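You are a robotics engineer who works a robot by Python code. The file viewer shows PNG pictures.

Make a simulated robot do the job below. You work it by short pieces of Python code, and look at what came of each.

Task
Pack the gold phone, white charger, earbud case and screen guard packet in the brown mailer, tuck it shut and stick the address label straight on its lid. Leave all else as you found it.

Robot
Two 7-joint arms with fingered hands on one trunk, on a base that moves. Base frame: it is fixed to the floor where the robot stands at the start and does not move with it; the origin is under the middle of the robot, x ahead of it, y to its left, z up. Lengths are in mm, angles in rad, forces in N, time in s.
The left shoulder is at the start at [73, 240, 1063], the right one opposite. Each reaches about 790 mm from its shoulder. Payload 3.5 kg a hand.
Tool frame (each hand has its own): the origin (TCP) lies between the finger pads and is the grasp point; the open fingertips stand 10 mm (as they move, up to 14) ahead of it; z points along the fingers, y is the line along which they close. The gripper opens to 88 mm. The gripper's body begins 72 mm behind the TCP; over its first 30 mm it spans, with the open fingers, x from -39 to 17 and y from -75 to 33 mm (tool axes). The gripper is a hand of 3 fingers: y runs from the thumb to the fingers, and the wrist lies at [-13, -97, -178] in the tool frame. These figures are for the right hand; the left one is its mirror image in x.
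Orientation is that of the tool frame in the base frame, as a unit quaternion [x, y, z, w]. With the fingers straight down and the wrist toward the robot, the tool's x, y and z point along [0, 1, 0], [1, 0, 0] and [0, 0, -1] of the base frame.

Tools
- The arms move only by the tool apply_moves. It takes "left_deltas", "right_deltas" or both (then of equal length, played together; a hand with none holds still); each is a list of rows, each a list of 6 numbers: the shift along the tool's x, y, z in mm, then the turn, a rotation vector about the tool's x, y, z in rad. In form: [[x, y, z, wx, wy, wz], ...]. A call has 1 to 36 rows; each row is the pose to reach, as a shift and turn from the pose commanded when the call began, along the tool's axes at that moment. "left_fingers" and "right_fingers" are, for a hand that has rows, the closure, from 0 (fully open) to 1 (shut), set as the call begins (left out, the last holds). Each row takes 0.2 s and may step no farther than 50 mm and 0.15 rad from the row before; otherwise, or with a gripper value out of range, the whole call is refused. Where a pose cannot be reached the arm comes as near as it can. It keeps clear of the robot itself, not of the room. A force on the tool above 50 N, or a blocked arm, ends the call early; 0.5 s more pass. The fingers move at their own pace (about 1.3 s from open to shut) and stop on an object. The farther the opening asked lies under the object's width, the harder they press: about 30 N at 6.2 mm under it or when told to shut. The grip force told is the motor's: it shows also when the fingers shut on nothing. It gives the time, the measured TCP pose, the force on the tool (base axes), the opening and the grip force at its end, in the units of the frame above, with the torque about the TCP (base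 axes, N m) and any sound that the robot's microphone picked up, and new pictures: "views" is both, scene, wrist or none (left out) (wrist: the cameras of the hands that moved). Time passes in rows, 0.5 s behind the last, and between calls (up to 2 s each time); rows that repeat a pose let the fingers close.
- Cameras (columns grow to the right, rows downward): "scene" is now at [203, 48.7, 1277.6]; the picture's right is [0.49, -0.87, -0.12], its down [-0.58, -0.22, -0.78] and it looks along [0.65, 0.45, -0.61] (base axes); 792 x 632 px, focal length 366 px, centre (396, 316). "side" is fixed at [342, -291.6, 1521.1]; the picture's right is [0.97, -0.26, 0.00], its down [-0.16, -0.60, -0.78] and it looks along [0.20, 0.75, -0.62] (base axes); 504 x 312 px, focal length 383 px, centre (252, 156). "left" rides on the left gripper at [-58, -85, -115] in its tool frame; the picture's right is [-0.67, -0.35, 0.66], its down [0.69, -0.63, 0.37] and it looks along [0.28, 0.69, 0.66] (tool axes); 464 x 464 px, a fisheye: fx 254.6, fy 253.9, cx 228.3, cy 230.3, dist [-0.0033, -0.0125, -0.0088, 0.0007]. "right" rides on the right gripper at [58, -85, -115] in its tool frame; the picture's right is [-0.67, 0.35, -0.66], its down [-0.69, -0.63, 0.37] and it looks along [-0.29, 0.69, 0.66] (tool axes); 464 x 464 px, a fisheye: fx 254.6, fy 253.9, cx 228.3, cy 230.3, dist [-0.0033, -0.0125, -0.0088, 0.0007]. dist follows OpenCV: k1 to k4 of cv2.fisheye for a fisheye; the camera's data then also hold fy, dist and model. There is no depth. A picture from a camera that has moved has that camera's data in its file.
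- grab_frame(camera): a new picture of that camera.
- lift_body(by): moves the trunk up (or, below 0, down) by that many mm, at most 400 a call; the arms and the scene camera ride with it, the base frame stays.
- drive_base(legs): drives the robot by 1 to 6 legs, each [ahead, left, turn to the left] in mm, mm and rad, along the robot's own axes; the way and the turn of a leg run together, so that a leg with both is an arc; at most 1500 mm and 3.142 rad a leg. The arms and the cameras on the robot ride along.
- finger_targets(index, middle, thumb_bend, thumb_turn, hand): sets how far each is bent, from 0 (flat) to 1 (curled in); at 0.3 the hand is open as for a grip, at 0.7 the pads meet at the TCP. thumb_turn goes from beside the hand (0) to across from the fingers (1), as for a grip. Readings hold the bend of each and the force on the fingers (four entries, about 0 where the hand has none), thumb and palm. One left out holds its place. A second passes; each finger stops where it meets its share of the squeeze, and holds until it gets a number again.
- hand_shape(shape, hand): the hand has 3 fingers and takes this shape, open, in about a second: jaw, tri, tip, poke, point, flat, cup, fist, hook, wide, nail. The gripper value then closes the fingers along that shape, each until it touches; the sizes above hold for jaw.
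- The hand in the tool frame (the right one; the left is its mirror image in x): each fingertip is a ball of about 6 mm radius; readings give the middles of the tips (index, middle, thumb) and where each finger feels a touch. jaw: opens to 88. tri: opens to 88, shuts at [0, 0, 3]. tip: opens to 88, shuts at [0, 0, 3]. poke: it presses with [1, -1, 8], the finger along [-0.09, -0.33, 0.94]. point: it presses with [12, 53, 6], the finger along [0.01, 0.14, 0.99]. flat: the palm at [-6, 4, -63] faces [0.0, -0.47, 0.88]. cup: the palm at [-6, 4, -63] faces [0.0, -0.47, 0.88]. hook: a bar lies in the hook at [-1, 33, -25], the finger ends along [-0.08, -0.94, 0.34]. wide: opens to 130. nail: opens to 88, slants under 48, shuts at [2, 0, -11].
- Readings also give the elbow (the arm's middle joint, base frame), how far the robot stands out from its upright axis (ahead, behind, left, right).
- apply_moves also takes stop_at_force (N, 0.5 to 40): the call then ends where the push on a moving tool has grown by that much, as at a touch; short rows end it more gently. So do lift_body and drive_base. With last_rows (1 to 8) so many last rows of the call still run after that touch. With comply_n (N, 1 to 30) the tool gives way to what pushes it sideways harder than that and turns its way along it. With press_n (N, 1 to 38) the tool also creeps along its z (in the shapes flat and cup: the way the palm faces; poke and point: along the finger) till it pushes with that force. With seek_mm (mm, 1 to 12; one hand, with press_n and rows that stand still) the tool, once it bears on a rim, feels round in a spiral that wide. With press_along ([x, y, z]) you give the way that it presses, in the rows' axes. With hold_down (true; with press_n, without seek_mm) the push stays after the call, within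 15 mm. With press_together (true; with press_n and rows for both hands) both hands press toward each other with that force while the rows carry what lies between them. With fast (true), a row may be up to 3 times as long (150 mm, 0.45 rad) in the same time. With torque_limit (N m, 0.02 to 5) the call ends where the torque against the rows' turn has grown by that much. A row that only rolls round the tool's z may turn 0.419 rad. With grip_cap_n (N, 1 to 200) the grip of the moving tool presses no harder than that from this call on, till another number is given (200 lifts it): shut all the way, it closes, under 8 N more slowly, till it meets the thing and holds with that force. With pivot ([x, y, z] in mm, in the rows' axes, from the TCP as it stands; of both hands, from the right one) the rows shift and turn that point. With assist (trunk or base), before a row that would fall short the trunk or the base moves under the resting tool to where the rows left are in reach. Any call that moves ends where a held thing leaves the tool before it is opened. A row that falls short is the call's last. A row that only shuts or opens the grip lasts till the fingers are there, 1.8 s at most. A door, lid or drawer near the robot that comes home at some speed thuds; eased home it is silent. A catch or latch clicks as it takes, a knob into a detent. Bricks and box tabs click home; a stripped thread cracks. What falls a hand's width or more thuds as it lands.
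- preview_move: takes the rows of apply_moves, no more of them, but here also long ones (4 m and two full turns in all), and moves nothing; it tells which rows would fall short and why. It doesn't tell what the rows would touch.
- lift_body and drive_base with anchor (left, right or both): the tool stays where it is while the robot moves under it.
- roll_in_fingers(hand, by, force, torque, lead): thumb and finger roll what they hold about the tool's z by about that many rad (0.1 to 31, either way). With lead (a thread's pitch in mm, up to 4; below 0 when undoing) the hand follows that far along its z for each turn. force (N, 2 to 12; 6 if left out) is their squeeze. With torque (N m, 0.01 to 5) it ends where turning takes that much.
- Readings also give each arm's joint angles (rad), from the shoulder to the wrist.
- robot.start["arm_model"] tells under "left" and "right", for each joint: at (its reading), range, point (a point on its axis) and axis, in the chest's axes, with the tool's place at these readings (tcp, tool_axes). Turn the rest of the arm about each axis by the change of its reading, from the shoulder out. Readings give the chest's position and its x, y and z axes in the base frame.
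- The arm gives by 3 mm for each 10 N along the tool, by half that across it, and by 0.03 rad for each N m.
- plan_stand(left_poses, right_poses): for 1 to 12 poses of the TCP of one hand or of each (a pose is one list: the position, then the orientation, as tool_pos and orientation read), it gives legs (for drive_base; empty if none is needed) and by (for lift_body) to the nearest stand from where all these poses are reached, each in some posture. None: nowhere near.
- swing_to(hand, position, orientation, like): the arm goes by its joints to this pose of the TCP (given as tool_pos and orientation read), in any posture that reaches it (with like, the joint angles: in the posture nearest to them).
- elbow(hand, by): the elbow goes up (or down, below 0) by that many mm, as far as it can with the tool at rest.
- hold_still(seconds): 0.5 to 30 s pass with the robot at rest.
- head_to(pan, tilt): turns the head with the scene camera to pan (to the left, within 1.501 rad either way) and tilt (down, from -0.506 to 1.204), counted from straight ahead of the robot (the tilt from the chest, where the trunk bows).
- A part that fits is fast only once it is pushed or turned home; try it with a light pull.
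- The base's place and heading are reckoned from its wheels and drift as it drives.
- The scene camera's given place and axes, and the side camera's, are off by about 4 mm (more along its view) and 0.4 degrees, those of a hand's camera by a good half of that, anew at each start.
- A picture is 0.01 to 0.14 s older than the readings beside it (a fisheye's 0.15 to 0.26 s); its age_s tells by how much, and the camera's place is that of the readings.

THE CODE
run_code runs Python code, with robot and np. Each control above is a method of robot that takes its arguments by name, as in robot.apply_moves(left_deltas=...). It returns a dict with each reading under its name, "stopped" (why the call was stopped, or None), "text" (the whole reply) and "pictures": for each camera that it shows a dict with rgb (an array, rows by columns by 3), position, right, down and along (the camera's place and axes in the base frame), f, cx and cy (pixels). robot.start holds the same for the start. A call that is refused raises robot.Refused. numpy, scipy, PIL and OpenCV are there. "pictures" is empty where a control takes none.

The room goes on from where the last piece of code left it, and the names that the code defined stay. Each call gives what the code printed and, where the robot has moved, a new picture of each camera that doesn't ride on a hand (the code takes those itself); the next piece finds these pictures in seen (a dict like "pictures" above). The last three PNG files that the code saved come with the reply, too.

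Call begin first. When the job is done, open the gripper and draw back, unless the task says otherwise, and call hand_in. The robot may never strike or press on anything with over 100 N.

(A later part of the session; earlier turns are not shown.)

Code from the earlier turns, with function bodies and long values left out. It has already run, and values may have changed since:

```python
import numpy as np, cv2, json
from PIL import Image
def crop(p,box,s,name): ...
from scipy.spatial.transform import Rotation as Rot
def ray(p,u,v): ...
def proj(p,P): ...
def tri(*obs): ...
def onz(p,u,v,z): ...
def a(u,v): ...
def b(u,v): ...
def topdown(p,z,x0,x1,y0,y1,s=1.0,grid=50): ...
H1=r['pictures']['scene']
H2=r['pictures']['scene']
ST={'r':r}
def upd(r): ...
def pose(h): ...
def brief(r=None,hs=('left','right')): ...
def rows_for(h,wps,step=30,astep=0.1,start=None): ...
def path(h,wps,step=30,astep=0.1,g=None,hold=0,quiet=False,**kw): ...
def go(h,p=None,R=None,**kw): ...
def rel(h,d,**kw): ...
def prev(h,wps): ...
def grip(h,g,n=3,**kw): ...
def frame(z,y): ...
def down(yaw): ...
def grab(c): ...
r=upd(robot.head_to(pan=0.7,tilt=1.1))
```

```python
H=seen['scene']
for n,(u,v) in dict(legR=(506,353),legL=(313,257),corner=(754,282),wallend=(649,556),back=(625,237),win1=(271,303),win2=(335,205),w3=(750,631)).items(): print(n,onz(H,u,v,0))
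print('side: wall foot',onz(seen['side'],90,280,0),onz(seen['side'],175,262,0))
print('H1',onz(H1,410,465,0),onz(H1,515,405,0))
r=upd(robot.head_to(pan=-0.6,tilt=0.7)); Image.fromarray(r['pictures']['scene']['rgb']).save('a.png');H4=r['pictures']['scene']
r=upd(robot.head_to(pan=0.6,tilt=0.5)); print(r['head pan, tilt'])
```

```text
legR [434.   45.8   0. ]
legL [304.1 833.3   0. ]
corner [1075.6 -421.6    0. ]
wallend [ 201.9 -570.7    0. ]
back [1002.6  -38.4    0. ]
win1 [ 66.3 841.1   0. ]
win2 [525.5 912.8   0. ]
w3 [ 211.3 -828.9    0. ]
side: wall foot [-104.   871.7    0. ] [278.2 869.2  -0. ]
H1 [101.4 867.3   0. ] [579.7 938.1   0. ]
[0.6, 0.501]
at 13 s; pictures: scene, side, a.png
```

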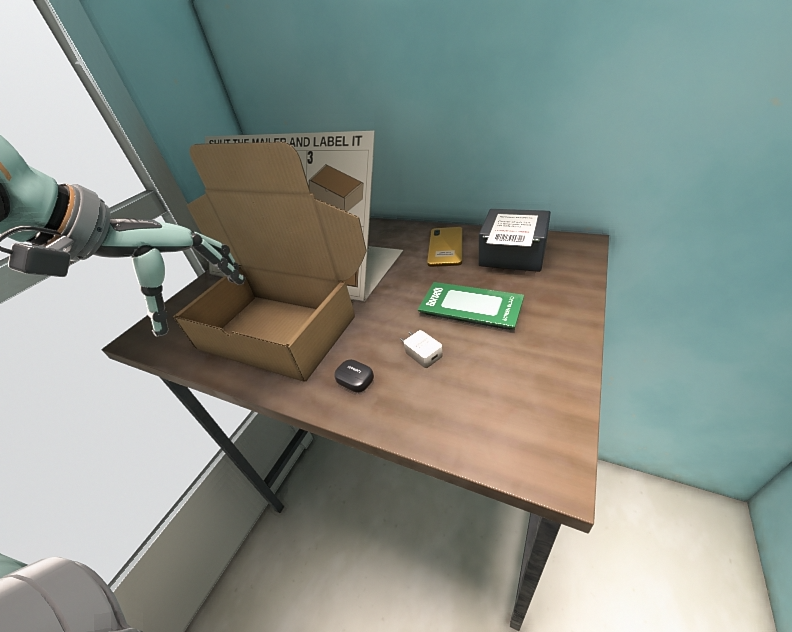

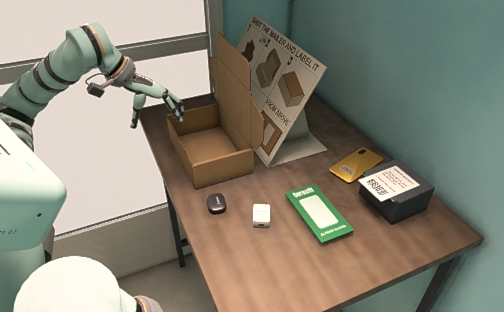

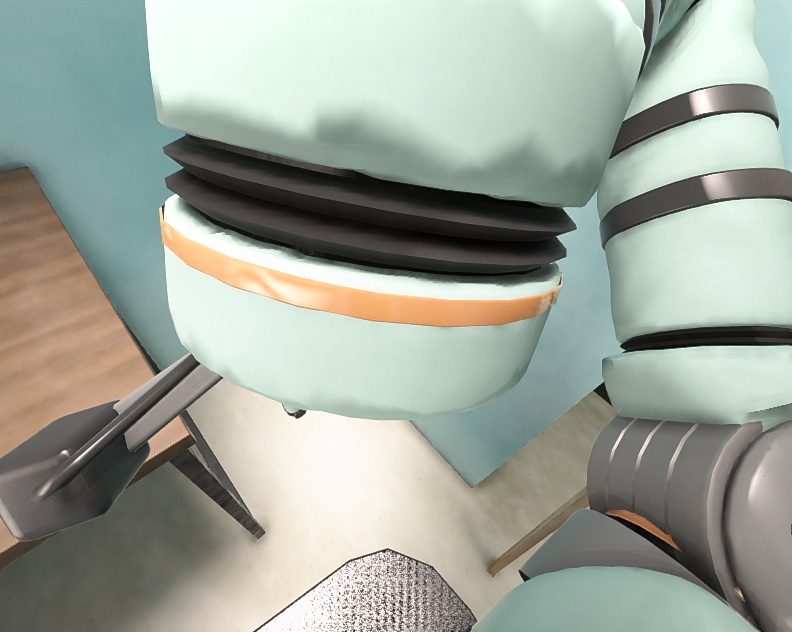

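```python
TH=0.1625
RT=Rot.from_rotvec([0,0,TH])
def W(u,v,z): return RT.apply([u,v,z])
def T(p): return RT.inv().apply(p)
AM=robot.start['arm_model']
def fk(h,q,chest=None,allpts=False):
    m=AM[h]; R=np.eye(3); t=np.zeros(3); pts=[]; axs=[]
    for i in range(7):
        a=np.array(m['axis'][i]);a=a/np.linalg.norm(a);p=np.array(m['point'][i])
        pts.append(R@p+t); axs.append(R@a)
        Ri=cv2.Rodrigues(a*(q[i]-m['at'][i]))[0]
        t=t+R@(p-Ri@p); R=R@Ri
    P=R@np.array(m['tcp'])+t; Rm=R@np.array(m['tool_axes']).T
    cp,cR=chest or chest_now()
    if allpts: return cR@P+cp,cR@Rm,np.array(pts)@cR.T+cp,np.array(axs)@cR.T
    return cR@P+cp,cR@Rm
def chest_now():
    r=ST['r']; return np.array(r['chest position']),np.array(r['chest axes']).T
r=upd(robot.lift_body(by=200)); brief()
print(r['chest position'],r['chest axes'],r['trunk travel left (down, up)'],r['stands out'])
for h in ('left','right'):
    P,Rm,pts,_=fk(h,r[h+'_joint angles'],allpts=True); print(P,r[h+'_joint angles']); print(pts)
```

```text
L pos [ 328.6  441.7 1251. ] y [1.0, -0.0, 0.0] z [0.0, 0.0, -1.0] F [0.2, -0.7, 0.0] w 87.7 gf 0.2 ff [0.0, 0.0, 0.0, 0.0, 0.0, 0.0] elb [-16.7, 540.1, 1310.7]
R pos [ 337.2  -74.3 1238.1] y [1.0, 0.0, 0.0] z [0.0, 0.0, -1.0] F [-0.9, 0.4, 1.0] w 87.6 gf 0.1 ff [0.0, 0.0, 0.0, 0.1, 0.0, 0.0] elb [252.2, -371.1, 1468.1]
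[-18.5, 1.4, 1274.8] [[0.9995, -0.0001, -0.0324], [0.0, 1.0, -0.0014], [0.0324, 0.0014, 0.9995]] [-349.0, 105.0] [401.0, 230.0, 607.0, 431.0]
[ 325.   439.4 1253.6] [-0.583, 1.569, 1.105, 2.1, 2.133, -1.67, 0.918]
[[  18.5  172.6 1274.4]
 [   7.7  239.  1277.8]
 [  -7.   328.1 1282.4]
 [ -16.5  539.1 1307.3]
 [  67.4  529.1 1352.7]
 [ 227.7  452.  1431.2]
 [ 260.9  452.  1387.4]]
[ 334.4  -75.5 1240.7] [2.082, 1.047, -1.398, 2.379, -2.194, 1.768, -1.881]
[[  18.7 -173.4 1274.2]
 [  36.9 -232.  1302. ]
 [  96.1 -281.1 1349.4]
 [ 249.1 -371.5 1466.5]
 [ 261.3 -276.5 1461.4]
 [ 237.1  -88.5 1418.3]
 [ 270.3  -88.3 1374.4]]
at 16 s; pictures: scene, side
```

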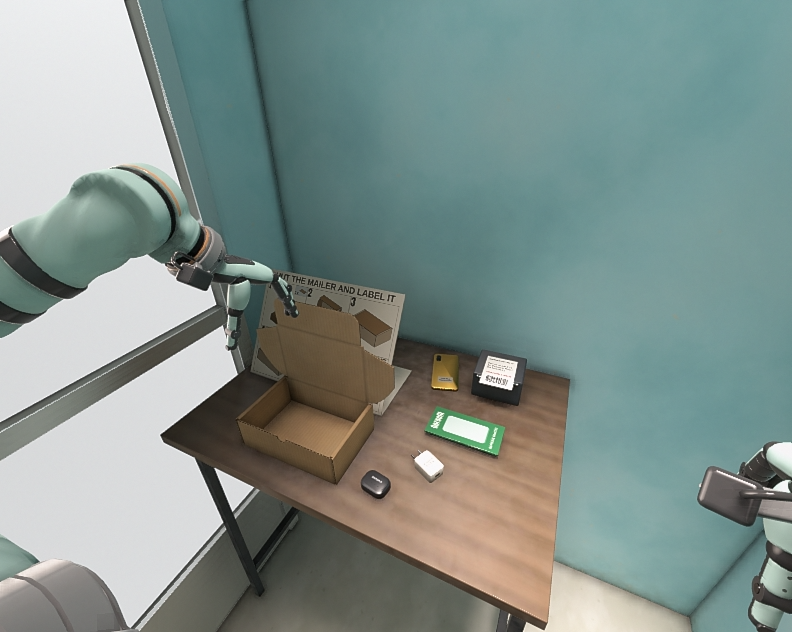

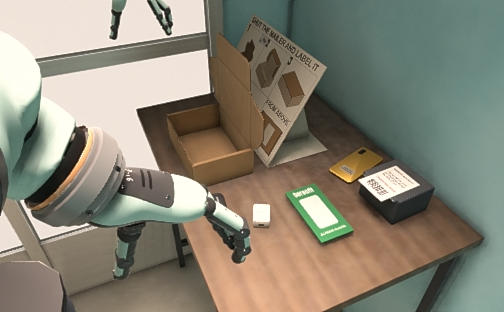

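```python
def ik(h,P,R,q0,chest=None,it=60):
    rg=np.array(AM[h]['range']); lo=rg[:,0]+0.04; hi=rg[:,1]-0.04
    q=np.clip(np.array(q0,float),lo,hi); Rm=R.as_matrix()
    for _ in range(it):
        p,Rc,pts,ax=fk(h,q,chest,True)
        e=np.r_[P-p,200*cv2.Rodrigues(Rm@Rc.T)[0].ravel()]
        n=np.linalg.norm(e)
        if n<0.5: return q,pts
        J=np.vstack([np.cross(ax,p-pts).T,200*ax.T])
        if n>120: e=e*120/n
        dq=J.T@np.linalg.solve(J@J.T+100*np.eye(6),e)
        blk=((q+dq<lo)|(q+dq>hi))
        if blk.any():
            J2=J.copy();J2[:,blk]=0; dq2=J2.T@np.linalg.solve(J2@J2.T+100*np.eye(6),e); dq=np.where(blk,dq,dq2)
        q=np.clip(q+dq,lo,hi)
    return None,None
rng=np.random.default_rng(0)
def iks(h,P,R,chest=None,n=30):
    rg=np.array(AM[h]['range']); out=[]
    for _ in range(n):
        q,pts=ik(h,np.asarray(P,float),R,rng.uniform(rg[:,0],rg[:,1]),chest)
        if q is not None: out.append((q,pts,np.min(np.minimum(q-rg[:,0],rg[:,1]-q))))
    return out
def stand_chest(u,v,hd,z=1274.8,pitch=0.0324,off=-20.7):
    Rz=Rot.from_rotvec([0,0,TH+hd]); return W(u,v,z)+Rz.apply([off,0,0]),(Rz*Rot.from_rotvec([0,pitch,0])).as_matrix()
def show(sols,k=8):
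    for q,pts,m in sorted(sols,key=lambda s:-s[2])[:k]: print('  ',np.round(q,2).tolist(),'elb',T(pts[3]),'wr',T(pts[5]),'m %.2f'%m)
import time
t=time.time()
print(T([820,405,860]),T([760,243,925]),T([650,265,860]),T([518,283,860]),T([429,345,860]))
for (u,v,hd) in [(130,200,0),(150,250,0.2)]:
    ch=stand_chest(u,v,hd); print('stand',u,v,hd)
    for nm,h,P,yaw in [('box','left',(526,465,880),0),('box','right',(526,465,880),0),('phone','left',(875,267,866),-1.27),('phone','right',(875,267,866),1.87),('phone','right',(875,267,866),-1.27),('phone','left',(875,267,866),1.87)]:
        s=iks(h,W(*P),down(TH+yaw),ch,16); print(nm,h,yaw,len(s)); show(s,3)
print(time.time()-t)
```

```text
[874.7 267.  860. ] [789.3 116.8 925. ] [684.3 156.3 860. ] [557.  195.5 860. ] [479.2 271.  860. ]
stand 130 200 0
box left 0 1
   [-0.03, -0.01, 0.13, 2.03, 0.56, -1.59, 0.34] elb [157.4 439.8 972.5] wr [ 429.1  477.8 1057.8] m 0.39
box right 0 0
phone left -1.27 0
phone right 1.87 0
phone right -1.27 0
phone left 1.87 0
stand 150 250 0.2
box left 0 6
   [0.29, 0.55, -0.67, 1.96, 0.64, -1.5, 1.13] elb [ 195.3  641.4 1024.5] wr [ 429.1  477.8 1057.8] m 0.55
   [0.3, 0.55, -0.67, 1.96, 0.64, -1.5, 1.13] elb [ 195.5  641.8 1024.9] wr [ 429.1  477.8 1057.8] m 0.55
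   [0.35, 0.62, -0.75, 1.97, 0.65, -1.47, 1.21] elb [ 206.5  658.5 1039.3] wr [ 429.1  477.8 1057.9] m 0.55
box right 0 7
   [1.59, -0.17, -1.98, 1.14, -2.49, 1.38, -1.37] elb [ 452.5  225.2 1232.3] wr [ 429.1  452.3 1057.8] m 0.23
   [1.69, -0.22, -2.1, 1.14, -2.31, 1.26, -1.27] elb [ 442.5  240.3 1251.7] wr [ 429.2  452.  1057.9] m 0.18
   [0.62, -0.34, -0.82, 1.13, 0.19, -1.82, 1.82] elb [ 337.7  180.2 1046.8] wr [ 429.   452.4 1057.8] m 0.07
phone left -1.27 0
phone right 1.87 0
phone right -1.27 0
phone left 1.87 0
2.8102242946624756
at 16 s; pictures: none, as the robot has not moved
```

```python
tg=[('phone',(875,267,866),1.87),('phoneU',(850,230,1000),1.6),('box',(526,465,875),0),('boxU',(500,440,1010),0),('pack',(684,156,866),0),('chg',(557,195,872),-0.52),('ear',(479,271,872),-0.16)]
seeds=[[0.6,0.3,-0.6,1.5,0.4,-1.5,1.2],[1.2,0.6,-1.0,0.8,0.8,-1.2,2.0],[0.2,0.6,0.3,1.8,0,-1.5,0],[1.2,0.8,0,0.8,1.5,-1.2,0],[1.0,0.8,-0.5,0.8,-1.0,-1.2,2.5]]
def best(h,P,R,ch,seeds=seeds):
    rg=np.array(AM[h]['range']); out=[]
    for s in seeds:
        q,pts=ik(h,P,R,s,ch)
        if q is not None: out.append((q,pts,np.min(np.minimum(q-rg[:,0],rg[:,1]-q))))
    return max(out,key=lambda s:s[2]) if out else None
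for (z,pitch,off) in [(1274.8,0.0324,-20.7),(1172,0.13,5)]:
  for (u,v,hd) in [(150,250,0.8),(150,250,1.1),(180,220,0.8),(180,180,0.6),(200,250,0.6)]:
    ch=stand_chest(u,v,hd,z,pitch,off); print('stand',z,u,v,hd)
    for nm,P,yaw in tg:
        s=best('right',W(*P),down(TH+yaw),ch)
        print('   ',nm,None if s is None else (np.round(s[0],2).tolist(),T(s[1][3]),round(s[2],2)))
```

```text
stand 1274.8 150 250 0.8
    phone None
    phoneU ([1.02, 1.46, -1.44, 1.1, -0.84, 1.05, 1.48], array([ 630.7,    7.4, 1286.6]), np.float64(1.06))
    box ([0.32, 0.09, -0.61, 1.72, 0.4, -2.27, 2.18], array([414.9, 172.1, 991.3]), np.float64(0.49))
    boxU ([0.27, -0.27, -0.41, 2.08, 0.27, -2.69, 1.93], array([327.7, 223.5, 999.8]), np.float64(0.13))
    pack ([-0.32, 0.77, -0.05, 2.07, 0.58, -1.53, 1.62], array([ 436.8, -100.6, 1064.4]), np.float64(0.44))
    chg ([-0.36, -0.06, -0.07, 2.27, -0.01, -2.01, 1.78], array([256.8,  47.1, 984.8]), np.float64(0.24))
    ear ([-0.47, -0.1, -0.42, 2.28, -0.23, -1.85, 1.61], array([219.4,  42.5, 997.6]), np.float64(0.23))
stand 1274.8 150 250 1.1
    phone ([0.57, 1.22, -1.3, 0.41, -0.64, 1.42, 0.76], array([ 662.3,  147.8, 1176.5]), np.float64(0.38))
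    phoneU ([-0.01, 0.9, 0.79, 1.3, 1.96, -2.04, -0.42], array([ 600.2,   53.5, 1101.5]), np.float64(0.82))
    box ([0.1, 0.22, -0.43, 1.97, 0.49, -2.43, 2.34], array([441.9, 174.8, 979.7]), np.float64(0.43))
    boxU ([0.11, -0.26, -0.23, 2.33, 0.16, -2.72, 1.86], array([320.1, 238.3, 987.7]), np.float64(0.14))
    pack ([-0.78, 0.74, 0.21, 2.18, 0.5, -1.36, 1.73], array([ 454. ,  -99. , 1121.8]), np.float64(0.34))
    chg ([-0.64, 0.08, 0.02, 2.41, 0.19, -2.08, 2.1], array([ 304. ,   -3. , 1021.8]), np.float64(0.1))
    ear ([-0.75, -0.26, -0.26, 2.41, -0.36, -1.63, 1.55], array([ 204.7,   47.6, 1042.1]), np.float64(0.1))
stand 1274.8 180 220 0.8
    phone None
    phoneU ([0.41, 0.94, 0.1, 1.26, 1.91, -1.75, -0.42], array([ 621.4,   -8.9, 1125.5]), np.float64(0.95))
    box ([0.36, -0.02, -0.64, 1.62, 0.35, -2.28, 2.23], array([426.4, 170.8, 995.9]), np.float64(0.38))
    boxU ([0.3, -0.32, -0.48, 1.98, 0.28, -2.74, 2.06], array([ 347.9,  209.9, 1008.5]), np.float64(0.08))
    pack ([-0.29, 0.6, -0.07, 2.14, 0.5, -1.67, 1.6], array([ 438.6, -102.2, 1031.1]), np.float64(0.38))
    chg ([-0.37, -0.13, -0.2, 2.25, -0.12, -2.04, 1.85], array([268.9,  33.1, 988. ]), np.float64(0.26))
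    ear ([-0.33, 0.04, -0.62, 2.22, -0.06, -2.16, 2.0], array([297.8,   7.2, 983.7]), np.float64(0.29))
stand 1274.8 180 180 0.6
    phone None
    phoneU ([0.84, 0.68, -0.14, 0.93, 1.75, -1.72, -0.51], array([ 612.6,    0.9, 1145.4]), np.float64(0.9))
    box ([0.94, 0.03, -1.2, 1.23, 0.96, -2.11, 2.6], array([ 499.9,  176.8, 1092.3]), np.float64(0.4))
    boxU ([0.59, -0.31, -0.61, 1.63, 0.61, -2.77, 2.34], array([ 387.2,  180.6, 1041.5]), np.float64(0.09))
    pack ([0.04, 0.41, -0.24, 1.95, 0.43, -1.75, 1.48], array([420.8, -85.8, 995.1]), np.float64(0.56))
    chg ([-0.0, 0.13, -0.53, 2.04, 0.41, -2.52, 2.44], array([357.5, -22.2, 972.8]), np.float64(0.34))
    ear ([-0.11, -0.07, -0.72, 2.0, -0.04, -2.18, 1.96], array([290.1,  11.9, 975. ]), np.float64(0.33))
stand 1274.8 200 250 0.6
    phone None
    phoneU ([0.63, 0.8, -0.06, 1.18, 1.87, -1.8, -0.45], array([ 613.8,    5.1, 1125.5]), np.float64(0.99))
    box ([0.38, -0.08, -0.79, 1.59, 0.33, -2.24, 2.18], array([417.3, 170.5, 998.6]), np.float64(0.32))
    boxU ([0.29, -0.34, -0.67, 1.95, 0.36, -2.77, 2.1], array([ 350.6,  208.6, 1009.4]), np.float64(0.06))
    pack ([-0.15, 0.58, -0.2, 2.1, 0.49, -1.66, 1.5], array([ 419.1,  -88.4, 1019.1]), np.float64(0.42))
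    chg ([-0.34, -0.07, -0.33, 2.23, -0.11, -2.03, 1.8], array([262.1,  41.3, 984.6]), np.float64(0.29))
    ear ([-0.35, 0.02, -0.72, 2.21, -0.15, -2.04, 1.83], array([264.4,  19.5, 985.8]), np.float64(0.3))
stand 1172 150 250 0.8
    phone ([1.23, 1.25, -1.71, 0.73, -0.7, 1.36, 0.99], array([ 663.8,   93.9, 1154.4]), np.float64(0.69))
    phoneU ([0.52, 1.16, 0.22, 1.27, 2.18, -1.98, -0.26], array([ 626.3,   11.1, 1075.8]), np.float64(0.68))
    box ([0.35, -0.22, -0.38, 2.02, 0.2, -2.53, 1.87], array([351.4, 230.5, 887.6]), np.float64(0.18))
    boxU ([2.71, 0.43, -2.4, 2.26, 2.01, -1.0, 2.9], array([ 434.2,  295.8, 1441.2]), np.float64(0.1))
    pack ([-0.37, 1.05, 0.18, 2.38, 0.96, -1.78, 1.86], array([ 487.8, -126.1, 1036.5]), np.float64(0.14))
    chg None
    ear None
stand 1172 150 250 1.1
    phone ([0.06, 1.51, -0.31, 0.99, -1.1, 1.38, 1.13], array([ 666.3,   70.4, 1137.7]), np.float64(0.95))
    phoneU ([-0.03, 1.07, 0.95, 1.42, 2.26, -2.26, -0.11], array([ 627.3,   47.2, 1042.1]), np.float64(0.6))
    box ([0.18, -0.18, -0.18, 2.28, 0.18, -2.6, 1.86], array([349.1, 242.5, 873.5]), np.float64(0.22))
    boxU None
    pack ([-1.06, 0.97, 0.53, 2.45, 0.78, -1.41, 1.93], array([ 490.8, -111.3, 1135.3]), np.float64(0.06))
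    chg None
    ear None
stand 1172 180 220 0.8
    phone ([0.89, 1.26, -0.94, 0.98, -1.29, 1.33, 1.34], array([ 682.8,   27.2, 1119.3]), np.float64(0.95))
    phoneU ([0.48, 1.14, 0.2, 1.45, 2.15, -1.91, -0.15], array([ 651.3,  -22. , 1066. ]), np.float64(0.71))
    box ([0.39, -0.26, -0.45, 1.92, 0.22, -2.59, 2.02], array([375.8, 218. , 895.4]), np.float64(0.14))
    boxU ([2.75, 0.3, -2.35, 2.15, 2.17, -0.98, 2.83], array([ 428.5,  284.9, 1436.4]), np.float64(0.17))
    pack ([-0.26, 1.16, -0.03, 2.46, 0.98, -1.91, 2.14], array([ 551.2, -141.6, 1051.3]), np.float64(0.05))
    chg None
    ear None
stand 1172 180 180 0.6
    phone ([1.36, 0.75, -1.55, 0.39, -0.99, 1.45, 1.11], array([ 657.4,   76.1, 1120.1]), np.float64(0.35))
    phoneU ([0.95, 0.85, -0.11, 1.21, 1.97, -1.95, -0.16], array([ 646. ,  -16.4, 1068.5]), np.float64(0.89))
    box ([0.72, -0.24, -0.64, 1.55, 0.6, -2.63, 2.34], array([425.9, 190.6, 934.4]), np.float64(0.16))
    boxU ([2.34, 0.33, -1.9, 1.81, 2.12, -1.59, 2.91], array([ 518.6,  225.7, 1356.6]), np.float64(0.09))
    pack ([0.17, 0.3, -0.03, 2.28, 0.7, -2.28, 1.51], array([437.1, -38.8, 879.9]), np.float64(0.23))
    chg ([0.03, -0.24, -0.38, 2.35, 0.04, -2.61, 1.94], array([302. ,  72.1, 876.9]), np.float64(0.16))
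    ear ([-0.03, -0.24, -0.75, 2.29, 0.0, -2.58, 1.92], array([281. ,  65.2, 879.8]), np.float64(0.16))
stand 1172 200 250 0.6
    phone ([1.17, 1.08, -1.25, 0.9, -1.21, 1.33, 1.29], array([ 679.5,   36.8, 1126.6]), np.float64(0.86))
    phoneU ([0.99, 1.41, -0.77, 1.42, -1.5, 1.36, 1.89], array([ 650.8,  -57.4, 1169.5]), np.float64(1.1))
    box ([0.39, -0.3, -0.64, 1.87, 0.27, -2.59, 2.04], array([378. , 215.6, 898.3]), np.float64(0.1))
    boxU ([2.81, 0.2, -2.22, 2.11, 2.18, -0.96, 2.78], array([ 418.2,  279.9, 1434.2]), np.float64(0.16))
    pack ([-0.04, 0.43, 0.09, 2.43, 0.81, -2.18, 1.48], array([427.1, -42.4, 893.9]), np.float64(0.08))
    chg None
    ear None
at 16 s; pictures: none, as the robot has not moved
```

```python
for h,q in [('left',[-0.7,0.05,0,2.0,0.3,-0.8,0.4]),('left',[-0.7,0.0,-0.1,2.2,0.2,-1.2,0.5]),('left',[-0.8,0.05,-0.1,2.3,0.2,-1.4,0.6]),('right',[-0.5,0.3,-0.1,2.3,0.3,-1.3,0.7]),('right',[-0.6,0.3,0,2.3,0.3,-1.4,0.7])]:
    P,Rm,pts,_=fk(h,q,allpts=True); print(h,q,'tcp',P,'y',np.round(Rm[:,1],2).tolist(),'z',np.round(Rm[:,2],2).tolist(),'elb',pts[3],'wr',pts[5])
```

```text
left [-0.7, 0.05, 0, 2.0, 0.3, -0.8, 0.4] tcp [190.4 295.6 749.2] y [0.94, 0.33, -0.03] z [-0.0, -0.09, -1.0] elb [-167.6  238.9 1031.4] wr [ 95.3 292.5 928.4]
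left [-0.7, 0.0, -0.1, 2.2, 0.2, -1.2, 0.5] tcp [184.1 269.6 790.8] y [0.95, 0.26, -0.15] z [-0.16, 0.02, -0.99] elb [-164.6  221.3 1029.9] wr [116.8 253.8 981.6]
left [-0.8, 0.05, -0.1, 2.3, 0.2, -1.4, 0.6] tcp [123.9 298.6 804.7] y [0.91, 0.32, -0.28] z [-0.32, 0.09, -0.94] elb [-191.4  230.4 1050.1] wr [  89.9  263.2 1001.6]
right [-0.5, 0.3, -0.1, 2.3, 0.3, -1.3, 0.7] tcp [ 270.7 -310.   861.7] y [0.98, -0.18, 0.05] z [0.04, -0.11, -0.99] elb [-117.7 -319.5 1014. ] wr [ 166.9 -286.3 1034.4]
right [-0.6, 0.3, 0, 2.3, 0.3, -1.4, 0.7] tcp [ 213.5 -369.5  846.8] y [0.96, -0.29, -0.07] z [-0.13, -0.21, -0.97] elb [-146.  -318.1 1029.3] wr [ 141.3 -315.6 1028.6]
at 16 s; pictures: none, as the robot has not moved
```

```python
def simswing(h,q1,n=8):
    q0=np.array(ST['r'][h+'_joint angles'])
    for t in np.linspace(0,1,n+1):
        P,Rm,pts,_=fk(h,q0+(np.array(q1)-q0)*t,allpts=True)
        cam=P+Rm@np.array([58 if h=='right' else -58,-85,-115])
        print('  tcp',T(P),'wr',T(pts[5]),'elb',T(pts[3]),'cam',T(cam))
def swingq(h,q):
    P,Rm=fk(h,q)
    r=upd(robot.swing_to(hand=h,position=P.tolist(),orientation=Rot.from_matrix(Rm).as_quat().tolist(),like=[float(x) for x in q])); brief(r,(h,)); print(r[h+'_joint angles']); return r
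qL=[-0.75,0.1,-0.05,2.3,0.2,-0.9,0.5]
simswing('left',qL)
s=iks('right',np.array([330,-330,1050.]),down(0),None,30); show(s,30)
```

```text
tcp [ 391.8  381.  1253.6] wr [ 297.8  409.2 1431.2] elb [  70.9  534.7 1307.3] cam [ 298.2  337.5 1368.3]
  tcp [ 390.6  430.6 1183. ] wr [ 293.2  447.4 1360.2] elb [  39.6  536.4 1258.7] cam [ 303.1  376.  1297.8]
  tcp [ 375.1  462.7 1107.5] wr [ 278.1  469.1 1285.6] elb [   6.6  527.1 1211.6] cam [ 294.4  399.3 1222.7]
  tcp [ 350.3  473.5 1032.8] wr [ 255.3  472.4 1212.1] elb [ -26.5  506.7 1167.6] cam [ 275.2  404.3 1148.4]
  tcp [321.7 462.4 964.5] wr [ 228.1  457.1 1144.4] elb [ -58.1  475.9 1128.3] cam [ 249.8  390.  1080.3]
  tcp [295.  430.7 907.8] wr [ 200.3  424.6 1087.1] elb [ -86.7  435.7 1095.2] cam [ 222.8  357.7 1023. ]
  tcp [274.9 382.3 866.9] wr [ 175.4  378.1 1043.7] elb [-110.6  387.7 1069.4] cam [198.9 310.6 980.5]
  tcp [265.1 322.6 845.1] wr [ 156.5  321.9 1016.5] elb [-128.5  333.6 1051.6] cam [181.9 253.4 955.2]
  tcp [267.4 258.7 844.5] wr [ 145.5  261.2 1006.6] elb [-139.2  275.7 1042.4] cam [174.5 191.8 948. ]
   [-1.03, 1.99, 0.67, 2.43, 0.96, -0.88, 1.66] elb [ -21.8 -522.3 1377.8] wr [ 174.5 -375.7 1227.8] m 0.09
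   [-0.87, 2.01, 0.51, 2.44, 0.95, -0.87, 1.67] elb [ -19.6 -520.9 1382.4] wr [ 174.4 -375.9 1227.8] m 0.08
   [-0.63, 2.07, 0.25, 2.45, 0.9, -0.81, 1.75] elb [  -9.8 -514.  1399.3] wr [ 174.6 -375.8 1227.8] m 0.06
   [-0.5, 2.32, 0.02, 2.46, 0.63, -0.65, 2.07] elb [  25.4 -480.1 1450.2] wr [ 174.3 -375.8 1227.8] m 0.05
   [-1.1, 1.99, 0.74, 2.42, 0.96, -0.89, 1.65] elb [ -22.6 -522.7 1376.3] wr [ 174.5 -375.8 1227.8] m 0.05
   [-1.1, 1.99, 0.74, 2.42, 0.96, -0.89, 1.65] elb [ -22.6 -522.8 1376.3] wr [ 174.5 -375.7 1227.7] m 0.05
   [-1.11, 1.99, 0.75, 2.42, -2.65, 0.89, -1.96] elb [ -22.8 -522.8 1376.1] wr [ 174.6 -375.8 1227.8] m 0.04
   [-0.5, 2.3, 0.03, 2.46, -2.82, 0.66, -1.45] elb [  22.2 -483.5 1446.3] wr [ 174.6 -375.9 1227.9] m 0.04
at 16 s; pictures: none, as the robot has not moved
```

```python
r=swingq('left',qL); print(r['stands out'])
qR=[-0.2,0.45,-0.2,2.3,0.3,-1.2,0.9]
simswing('right',qR)
P,Rm=fk('right',qR);print(P,np.round(Rm,2).tolist())
```

```text
L pos [221.9 298.9 842.3] y [0.95, 0.28, 0.14] z [0.14, 0.01, -0.99] F [0.1, -0.3, -0.1] w 87.5 gf 0.1 ff [0.0, 0.0, 0.0, 0.0, 0.1, 0.1] elb [-183.4, 255.1, 1045.6]
[-0.752, 0.119, -0.061, 2.304, 0.185, -0.901, 0.527]
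[400.0, 246.0, 332.0, 433.0]
  tcp [ 315.8 -128.9 1240.5] wr [ 217.7 -125.9 1418. ] elb [ 183.2 -407.2 1465.6] cam [ 241.1  -58.  1355.4]
  tcp [ 263.   -47.9 1197.1] wr [ 236.5 -128.3 1381.5] elb [ 219.9 -414.5 1400.4] cam [ 244.   -38.7 1349.9]
  tcp [ 215.5   19.4 1219.4] wr [ 250.6 -135.7 1345.5] elb [ 236.8 -421.9 1324.2] cam [ 266.8  -42.  1351.4]
  tcp [ 217.3   47.6 1285.4] wr [ 261.1 -149.1 1309.1] elb [ 231.1 -427.1 1243.1] cam [ 306.4  -68.9 1333.4]
  tcp [ 280.3   21.4 1339.3] wr [ 267.3 -169.  1270.4] elb [ 201.8 -427.8 1164.3] cam [ 340.2 -108.7 1281.8]
  tcp [ 372.3  -54.6 1328.6] wr [ 267.1 -195.6 1227.6] elb [ 150.7 -422.3 1094.9] cam [ 346.7 -147.1 1207.8]
  tcp [ 437.1 -155.9 1237.4] wr [ 256.4 -227.8 1179.8] elb [  81.6 -409.1 1041.4] cam [ 323.6 -177.4 1135.1]
  tcp [ 429.7 -250.8 1093.8] wr [ 230.3 -263.6 1128.9] elb [   0.4 -387.4 1009. ] cam [ 283.6 -204.3 1077. ]
  tcp [ 339.3 -315.6  949. ] wr [ 184.7 -299.8 1079.3] elb [ -85.6 -357.5 1001. ] cam [ 234.6 -235.9 1029.6]
[ 385.9 -256.6  949. ] [[0.07, 0.93, 0.36], [1.0, -0.09, 0.03], [0.06, 0.36, -0.93]]
at 19 s; pictures: scene, side
```

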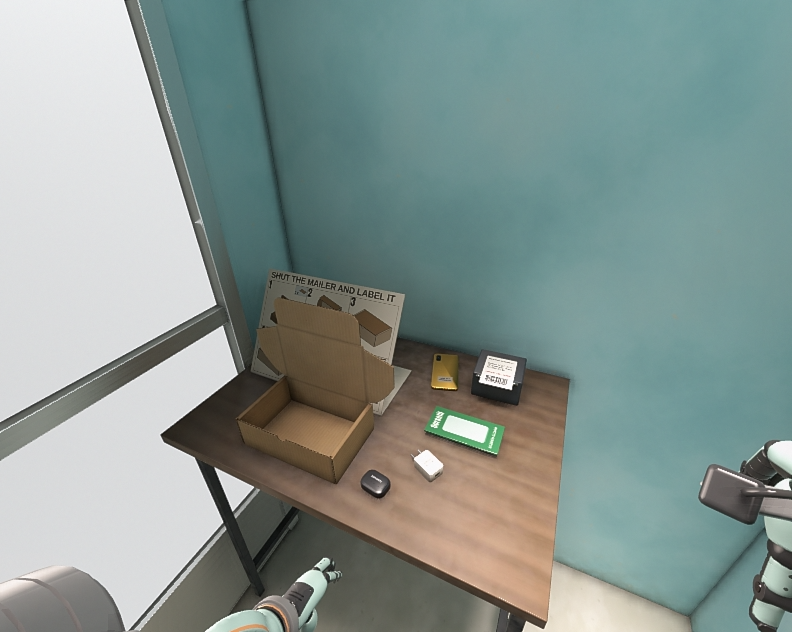

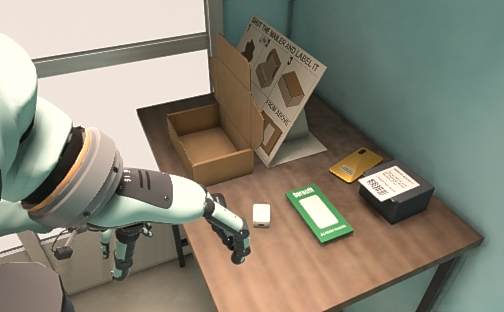

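```python
qR=[0.15,0.6,-0.35,2.2,0.5,-1.35,1.15]
P,Rm,pts,_=fk('right',qR,allpts=True);print(T(P),np.round(Rm,2).tolist(),T(pts[3]))
try:
    r=swingq('right',qR); print(r['stands out'])
except robot.Refused as e: print(e)
```

```text
[ 412.2 -275.1  991.4] [[-0.02, 0.94, 0.34], [0.99, -0.03, 0.14], [0.14, 0.34, -0.93]] [  16.9 -408.8 1023.8]
R pos [ 450.5 -205.   991.1] y [0.94, -0.03, 0.34] z [0.35, 0.14, -0.93] F [-0.6, -0.4, -0.6] w 87.7 gf 0.0 ff [0.0, 0.0, 0.0, 0.0, 0.1, 0.0] elb [77.0, -396.3, 1021.2]
[0.131, 0.578, -0.328, 2.208, 0.499, -1.347, 1.119]
[508.0, 246.0, 332.0, 467.0]
at 23 s; pictures: scene, side
```

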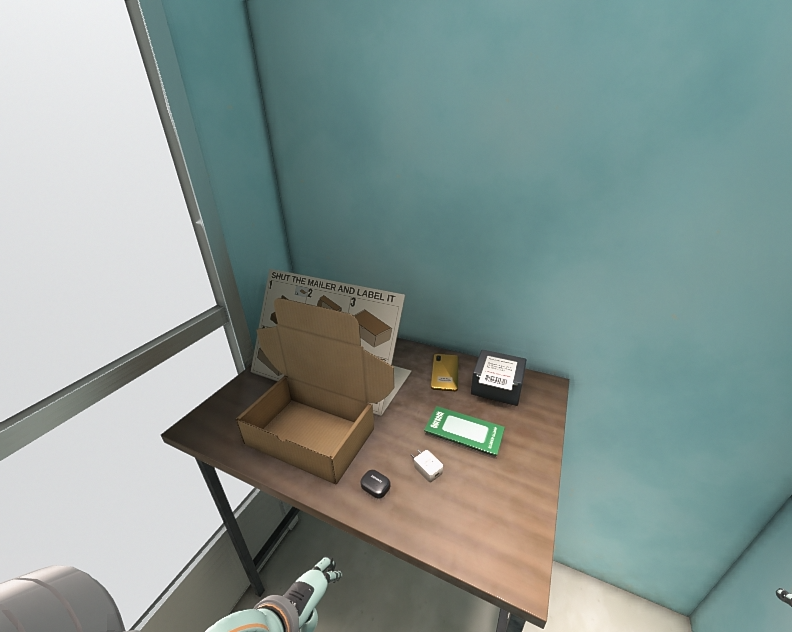

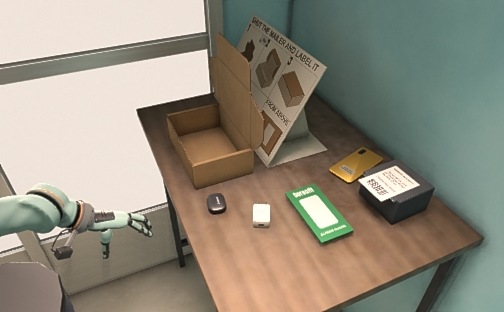

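```python
def wr(name='w.png',s=2,cams=('left','right')):
    ps=[grab(c) for c in cams]
    im=np.hstack([p['rgb'] for p in ps]); Image.fromarray(im).resize((int(im.shape[1]*s),int(im.shape[0]*s)),Image.LANCZOS).save(name); return ps
ps=wr()
r=upd(robot.head_to(pan=0,tilt=1.2)); H5=r['pictures']['scene']; print(H5['position'])
```

```text
[  61.5   -0.4 1456. ]
at 24 s; pictures: scene, side, w.png
```

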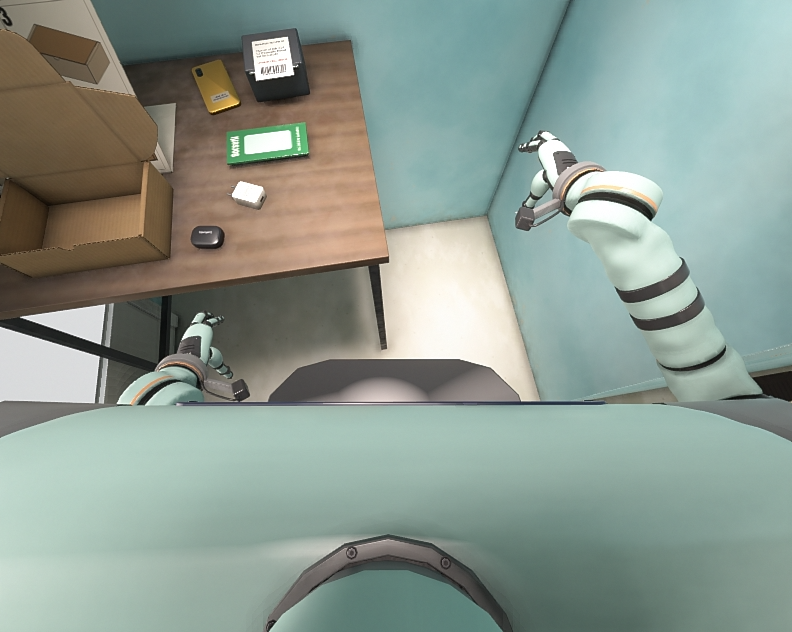

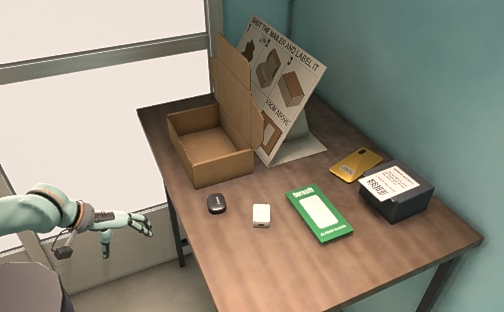

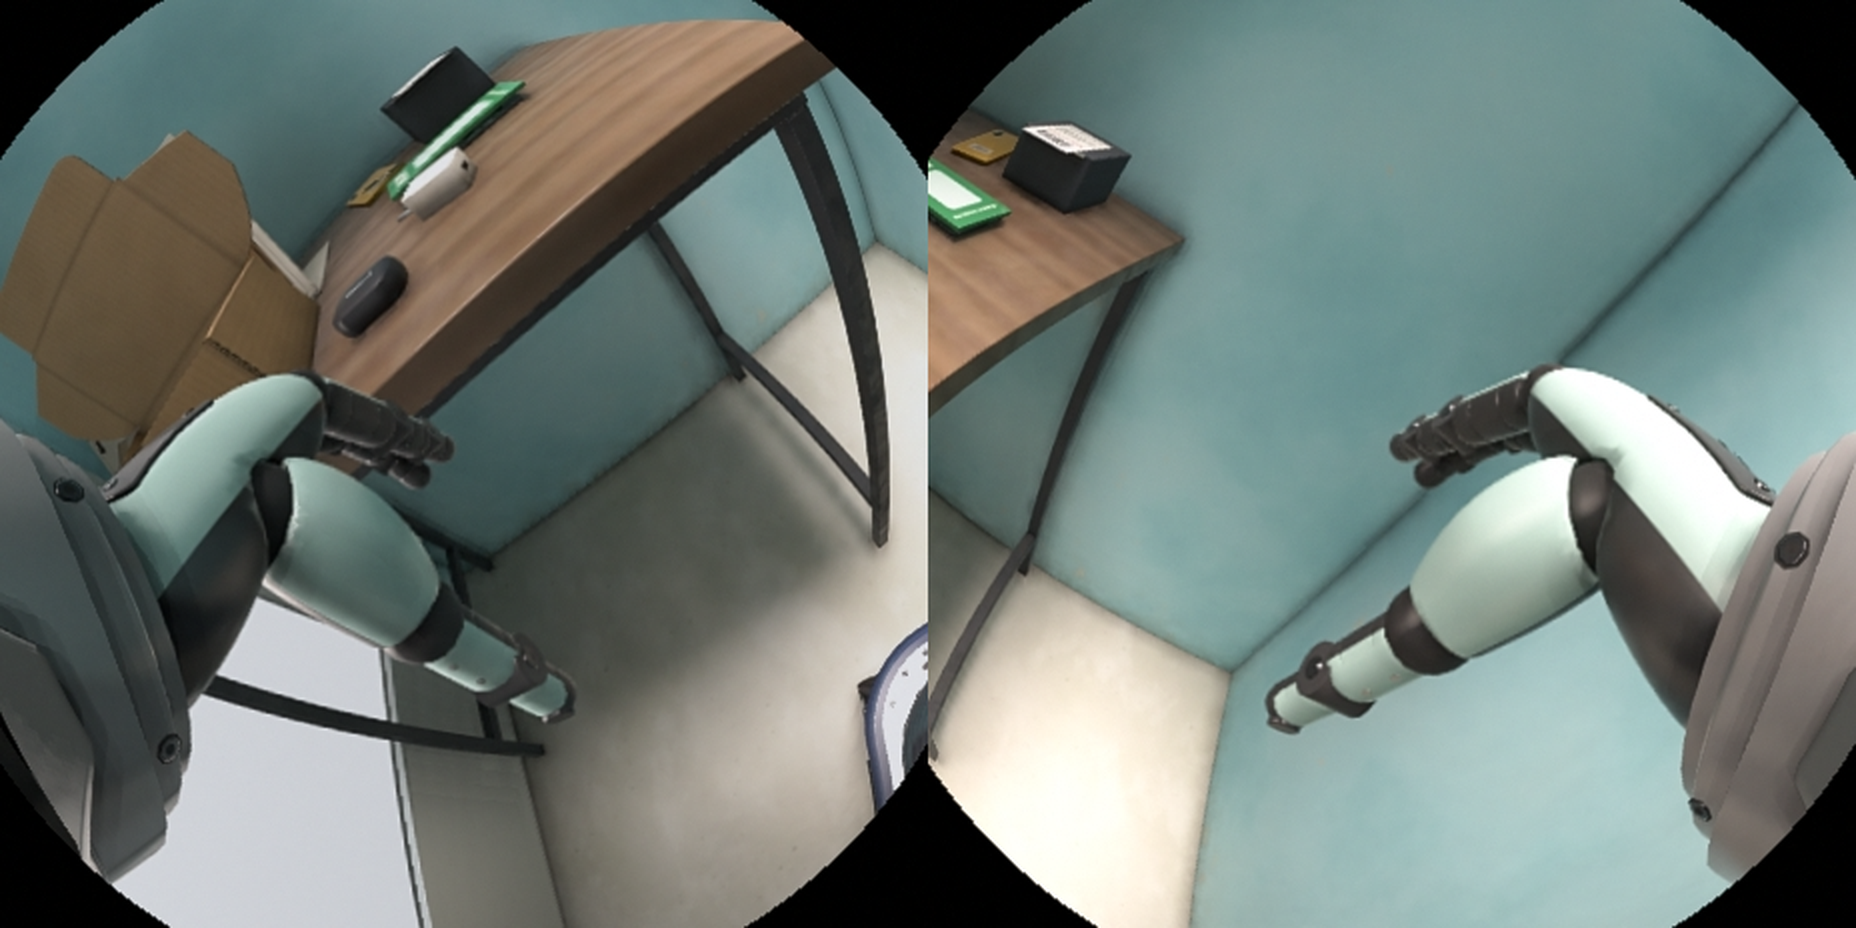

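```python
pL0,RL0=pose('left')
prev('left',[([200,270,842],down(-1.6))])
go('left',[200,270,842],down(-1.6),astep=0.14)
ps=wr(cams=('left',)); print(ps[0]['position'],ps[0]['along'])
```

```text
every row is in reach
left fingertips at the last pose, as now bent (base frame): [[193.0, 223.0, 840.0], [207.0, 221.0, 839.0], [201.0, 322.0, 841.0]]
L pos [199.5 271.8 842.7] y [-0.03, -1.0, 0.01] z [-0.0, -0.01, -1.0] F [0.3, 0.5, -0.2] w 87.5 gf 0.1 ff [0.0, 0.1, 0.0, 0.1, 0.0, 0.0] elb [80.2, 534.4, 1216.4]
  stopped: None ["left joints allow a turn about the tool's z of: [4.363, -0.349]"]
[144.  358.9 956.6] [ 0.3 -0.7 -0.7]
at 28 s; pictures: scene, side, w.png
```

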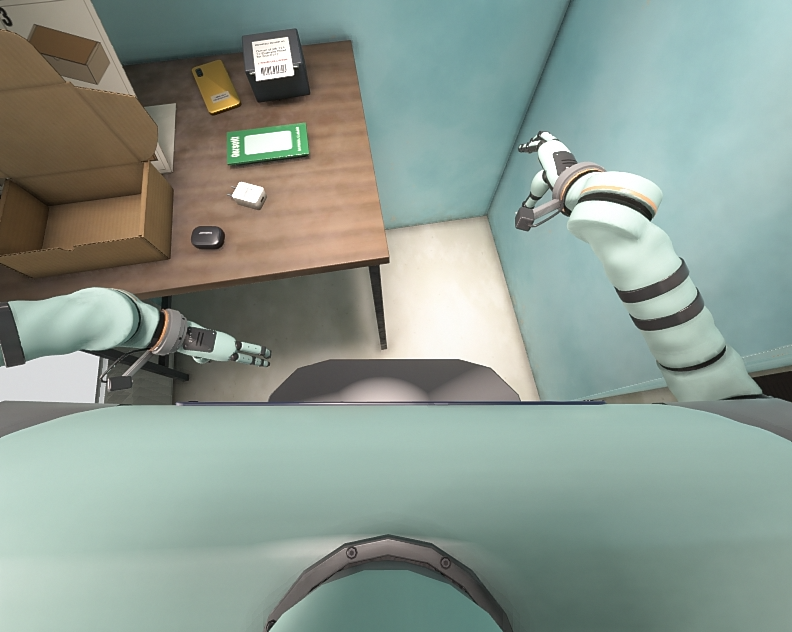

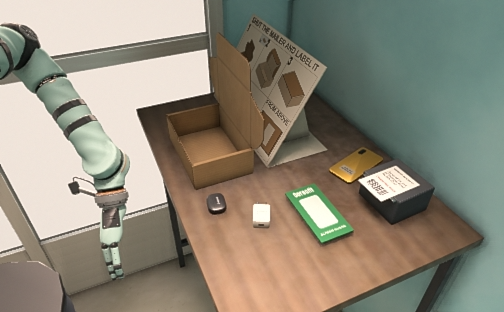

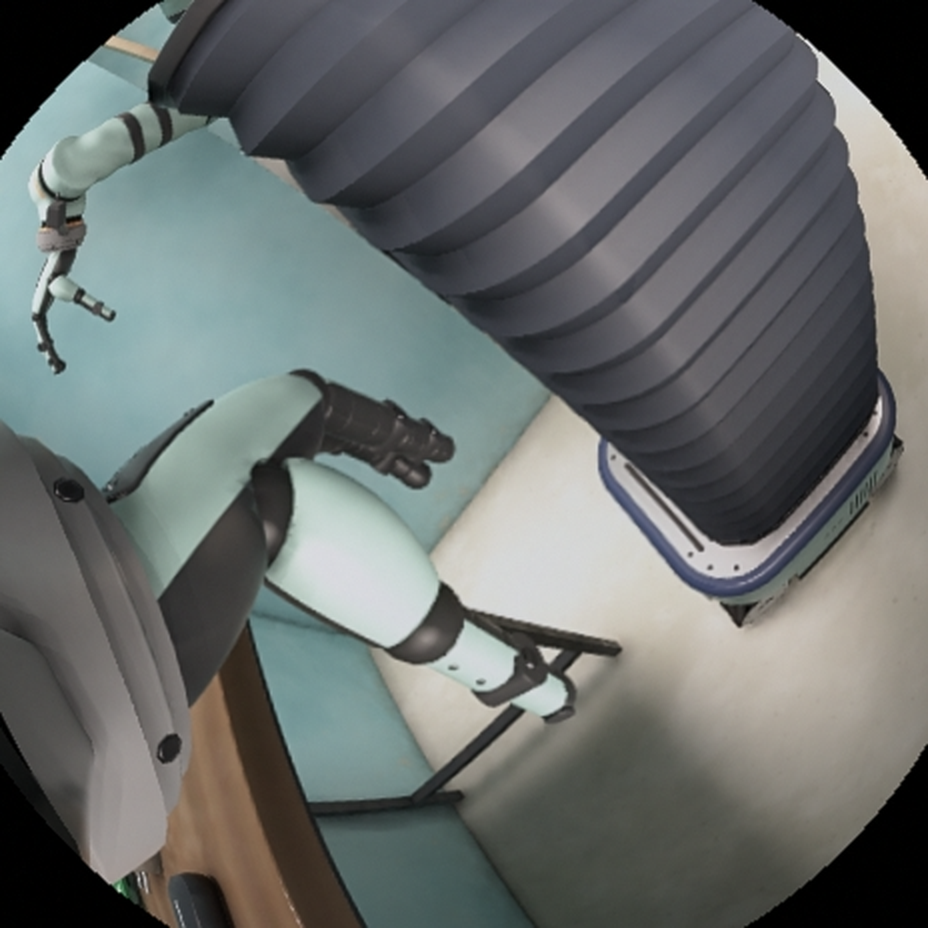

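```python
p=ps[0]
print('wheel',onz(p,371,314,0),onz(p,452,224,0))
def ony(p,u,v,y):
    o,d=ray(p,u,v);return o+d*(y-o[1])/d[1]
for uv in [(150,90),(245,155),(310,200),(445,297),(600,432)]:
    print(uv,[ony(p,uv[0]/2,uv[1]/2,y) for y in (-100,0,100)])
for uv in [(835,100),(858,200),(875,300)]:
    print(uv,[ony(p,uv[0]/2,uv[1]/2,y) for y in (100,150)])
print([ (z,onz(H5,395,359,z),onz(H5,270,400,z),onz(H5,330,359,z)) for z in (950,1000,1050)])
go('left',pL0,RL0,astep=0.14); print(ST['r']['stands out'],ST['r']['left_joint angles'])
```

```text
wheel [224.  181.1   0. ] [-234.2  178.3    0. ]
(150, 90) [array([ 167.7, -100. , 1052.6]), array([ 162.5,    0. , 1031.7]), array([ 157.4,  100. , 1010.8])]
(245, 155) [array([ 171.7, -100. ,  941.7]), array([165.7,   0. , 945. ]), array([159.6, 100. , 948.2])]
(310, 200) [array([ 171.7, -100. ,  868.6]), array([165.7,   0. , 887.8]), array([159.7, 100. , 906.9])]
(445, 297) [array([ 167.3, -100. ,  697.2]), array([162.2,   0. , 753.7]), array([157.1, 100. , 810.2])]
(600, 432) [array([ 168.4, -100. ,  359.5]), array([163.1,   0. , 489.7]), array([157.8, 100. , 619.8])]
(835, 100) [array([-238. ,  100. ,  680.6]), array([-164.2,  150. ,  733.9])]
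(858, 200) [array([-229.1,  100. ,  554. ]), array([-157. ,  150. ,  631.7])]
(875, 300) [array([-236.2,  100. ,  370.5]), array([-162.8,  150. ,  483.7])]
[(950, array([176.1,   1.2, 950. ]), array([119.4, 170.9, 950. ]), array([176.1,  92.8, 950. ])), (1000, array([ 164.8,    1. , 1000. ]), array([ 113.6,  154. , 1000. ]), array([ 164.8,   83.6, 1000. ])), (1050, array([ 153.5,    0.9, 1050. ]), array([ 107.9,  137. , 1050. ]), array([ 153.4,   74.4, 1050. ]))]
L pos [221.2 296.1 844.4] y [0.95, 0.28, 0.14] z [0.14, 0.02, -0.99] F [-0.5, -0.1, 0.2] w 87.5 gf 0.1 ff [0.0, 0.0, 0.0, 0.0, 0.1, 0.1] elb [-184.8, 278.0, 1045.6]
  stopped: None ["left joints allow a turn about the tool's z of: [1.396, -0.175]"]
[509.0, 245.0, 331.0, 468.0] [-0.749, 0.199, -0.112, 2.307, 0.119, -0.913, 0.66]
at 31 s; pictures: scene, side
```

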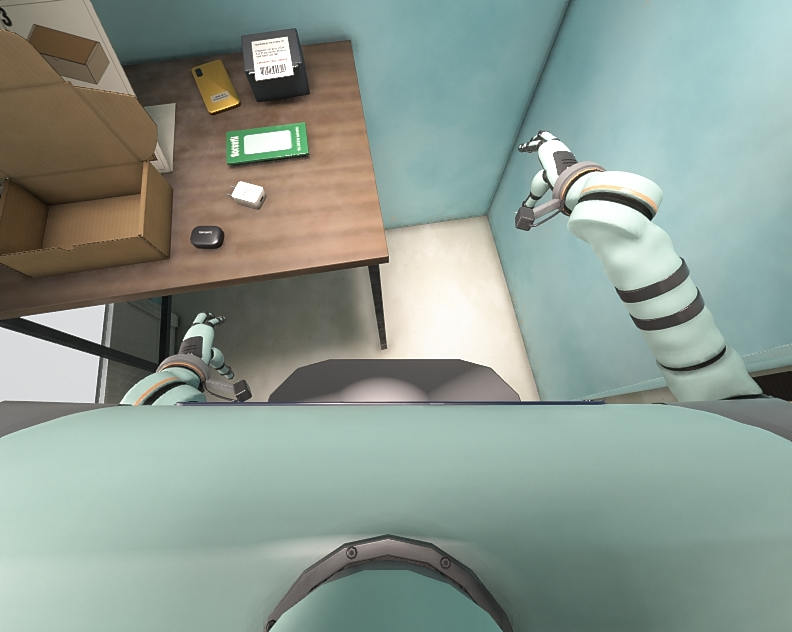

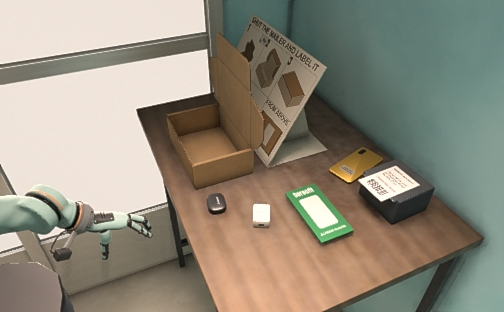

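```python
def base():
    x,y,h=ST['r']['robot x, y, heading']; p=T([x,y,0]); return np.array([p[0],p[1],h-TH])
def drive(u,v,hd,first='move',**kw):
    b=base(); d=np.array([u,v])-b[:2]; dh=hd-b[2]
    h=b[2] if first=='move' else hd
    a=d[0]*np.cos(h)+d[1]*np.sin(h); l=-d[0]*np.sin(h)+d[1]*np.cos(h)
    legs=[]
    mv=[[float(a),float(l),0.]] if np.hypot(a,l)>3 else []
    tn=[[0.,0.,float(dh)]] if abs(dh)>0.01 else []
    legs=mv+tn if first=='move' else tn+mv
    t0=ST['r']['time_s']
    r=upd(robot.drive_base(legs=legs,**kw)); print('base',np.round(base(),2).tolist(),'dt',round(r['time_s']-t0,1),r['stands out']); tb(); return r
def tb(hs=('left','right'),r=None):
    r=r or ST['r']
    for h in hs:
        Rm=(RT.inv()*Rot.from_quat(r[h+'_orientation'])).as_matrix()
        print(h[0].upper(),'T',T(r[h+'_tool_pos']),'y',np.round(Rm[:,1],2).tolist(),'z',np.round(Rm[:,2],2).tolist(),'F',T(r[h+'_contact_force']),'w',r[h+'_grip_width'],'gf',r[h+'_grip_force'],'ff',r[h+'_finger forces'],'elb',T(r[h+'_elbow']),'q',np.round(r[h+'_joint angles'],2).tolist())
    extra=[l for l in r['text'].split('\n') if not l.startswith(('left_','right_','time_s','trunk travel','robot x','stands out','chest ','head pan')) and 'joints allow' not in l]
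    if r['stopped'] or extra: print('  stopped:',r['stopped'],extra)
def brief(r=None,hs=('left','right')): tb(hs,r)
def tdown(yaw): return down(TH+yaw)
def tframe(z,y): return RT*frame(z,y)
def tp(h): return T(pose(h)[0])
def tgo(h,p=None,R=None,**kw): return go(h,None if p is None else W(*p),R,**kw)
def tpath(h,wps,**kw): return path(h,[(None if w[0] is None else W(*w[0]),)+tuple(w[1:]) for w in wps],**kw)
def trel(h,d,**kw): return rel(h,W(*d),**kw)
def tprev(h,wps): return prev(h,[(None if w[0] is None else W(*w[0]),)+tuple(w[1:]) for w in wps])
def look(P):
    b=base(); d=np.array(P[:2])-b[:2]; pan=np.arctan2(d[1],d[0])-b[2]
    cz=ST['r']['chest position'][2]+200; pitch=-np.arcsin(ST['r']['chest axes'][0][2])
    tilt=np.arctan2(cz-P[2],np.linalg.norm(d)-70)-pitch*np.cos(pan)
    r=upd(robot.head_to(pan=float(np.clip(pan,-1.5,1.5)),tilt=float(np.clip(tilt,-0.5,1.2))))
    if 'cut short' in r['text']: print('head cut short',r['head pan, tilt'])
    return r['pictures']['scene']
drive(60,200,0.2)
H=look((620,330,900))
```

```text
base [60.96, 199.97, 0.21] dt 2.6 [509.0, 263.0, 331.0, 467.0]
L T [214.  534.2 843. ] y [0.87, 0.47, 0.14] z [0.14, 0.05, -0.99] F [ 0.3 -0.9 -0.2] w 87.5 gf 0.1 ff [0.1, 0.1, 0.1, 0.0, 0.0, 0.0] elb [-180.4  429.9 1046.4] q [-0.75, 0.2, -0.11, 2.31, 0.12, -0.91, 0.66]
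R T [540.9  91.1 990.7] y [0.93, 0.16, 0.34] z [0.31, 0.21, -0.93] F [-0.   0.4  0.1] w 87.7 gf 0.0 ff [0.1, 0.1, 0.0, 0.0, 0.0, 0.0] elb [ 215.8 -170.7 1017.7] q [0.13, 0.58, -0.33, 2.21, 0.5, -1.35, 1.12]
at 35 s; pictures: scene, side
```

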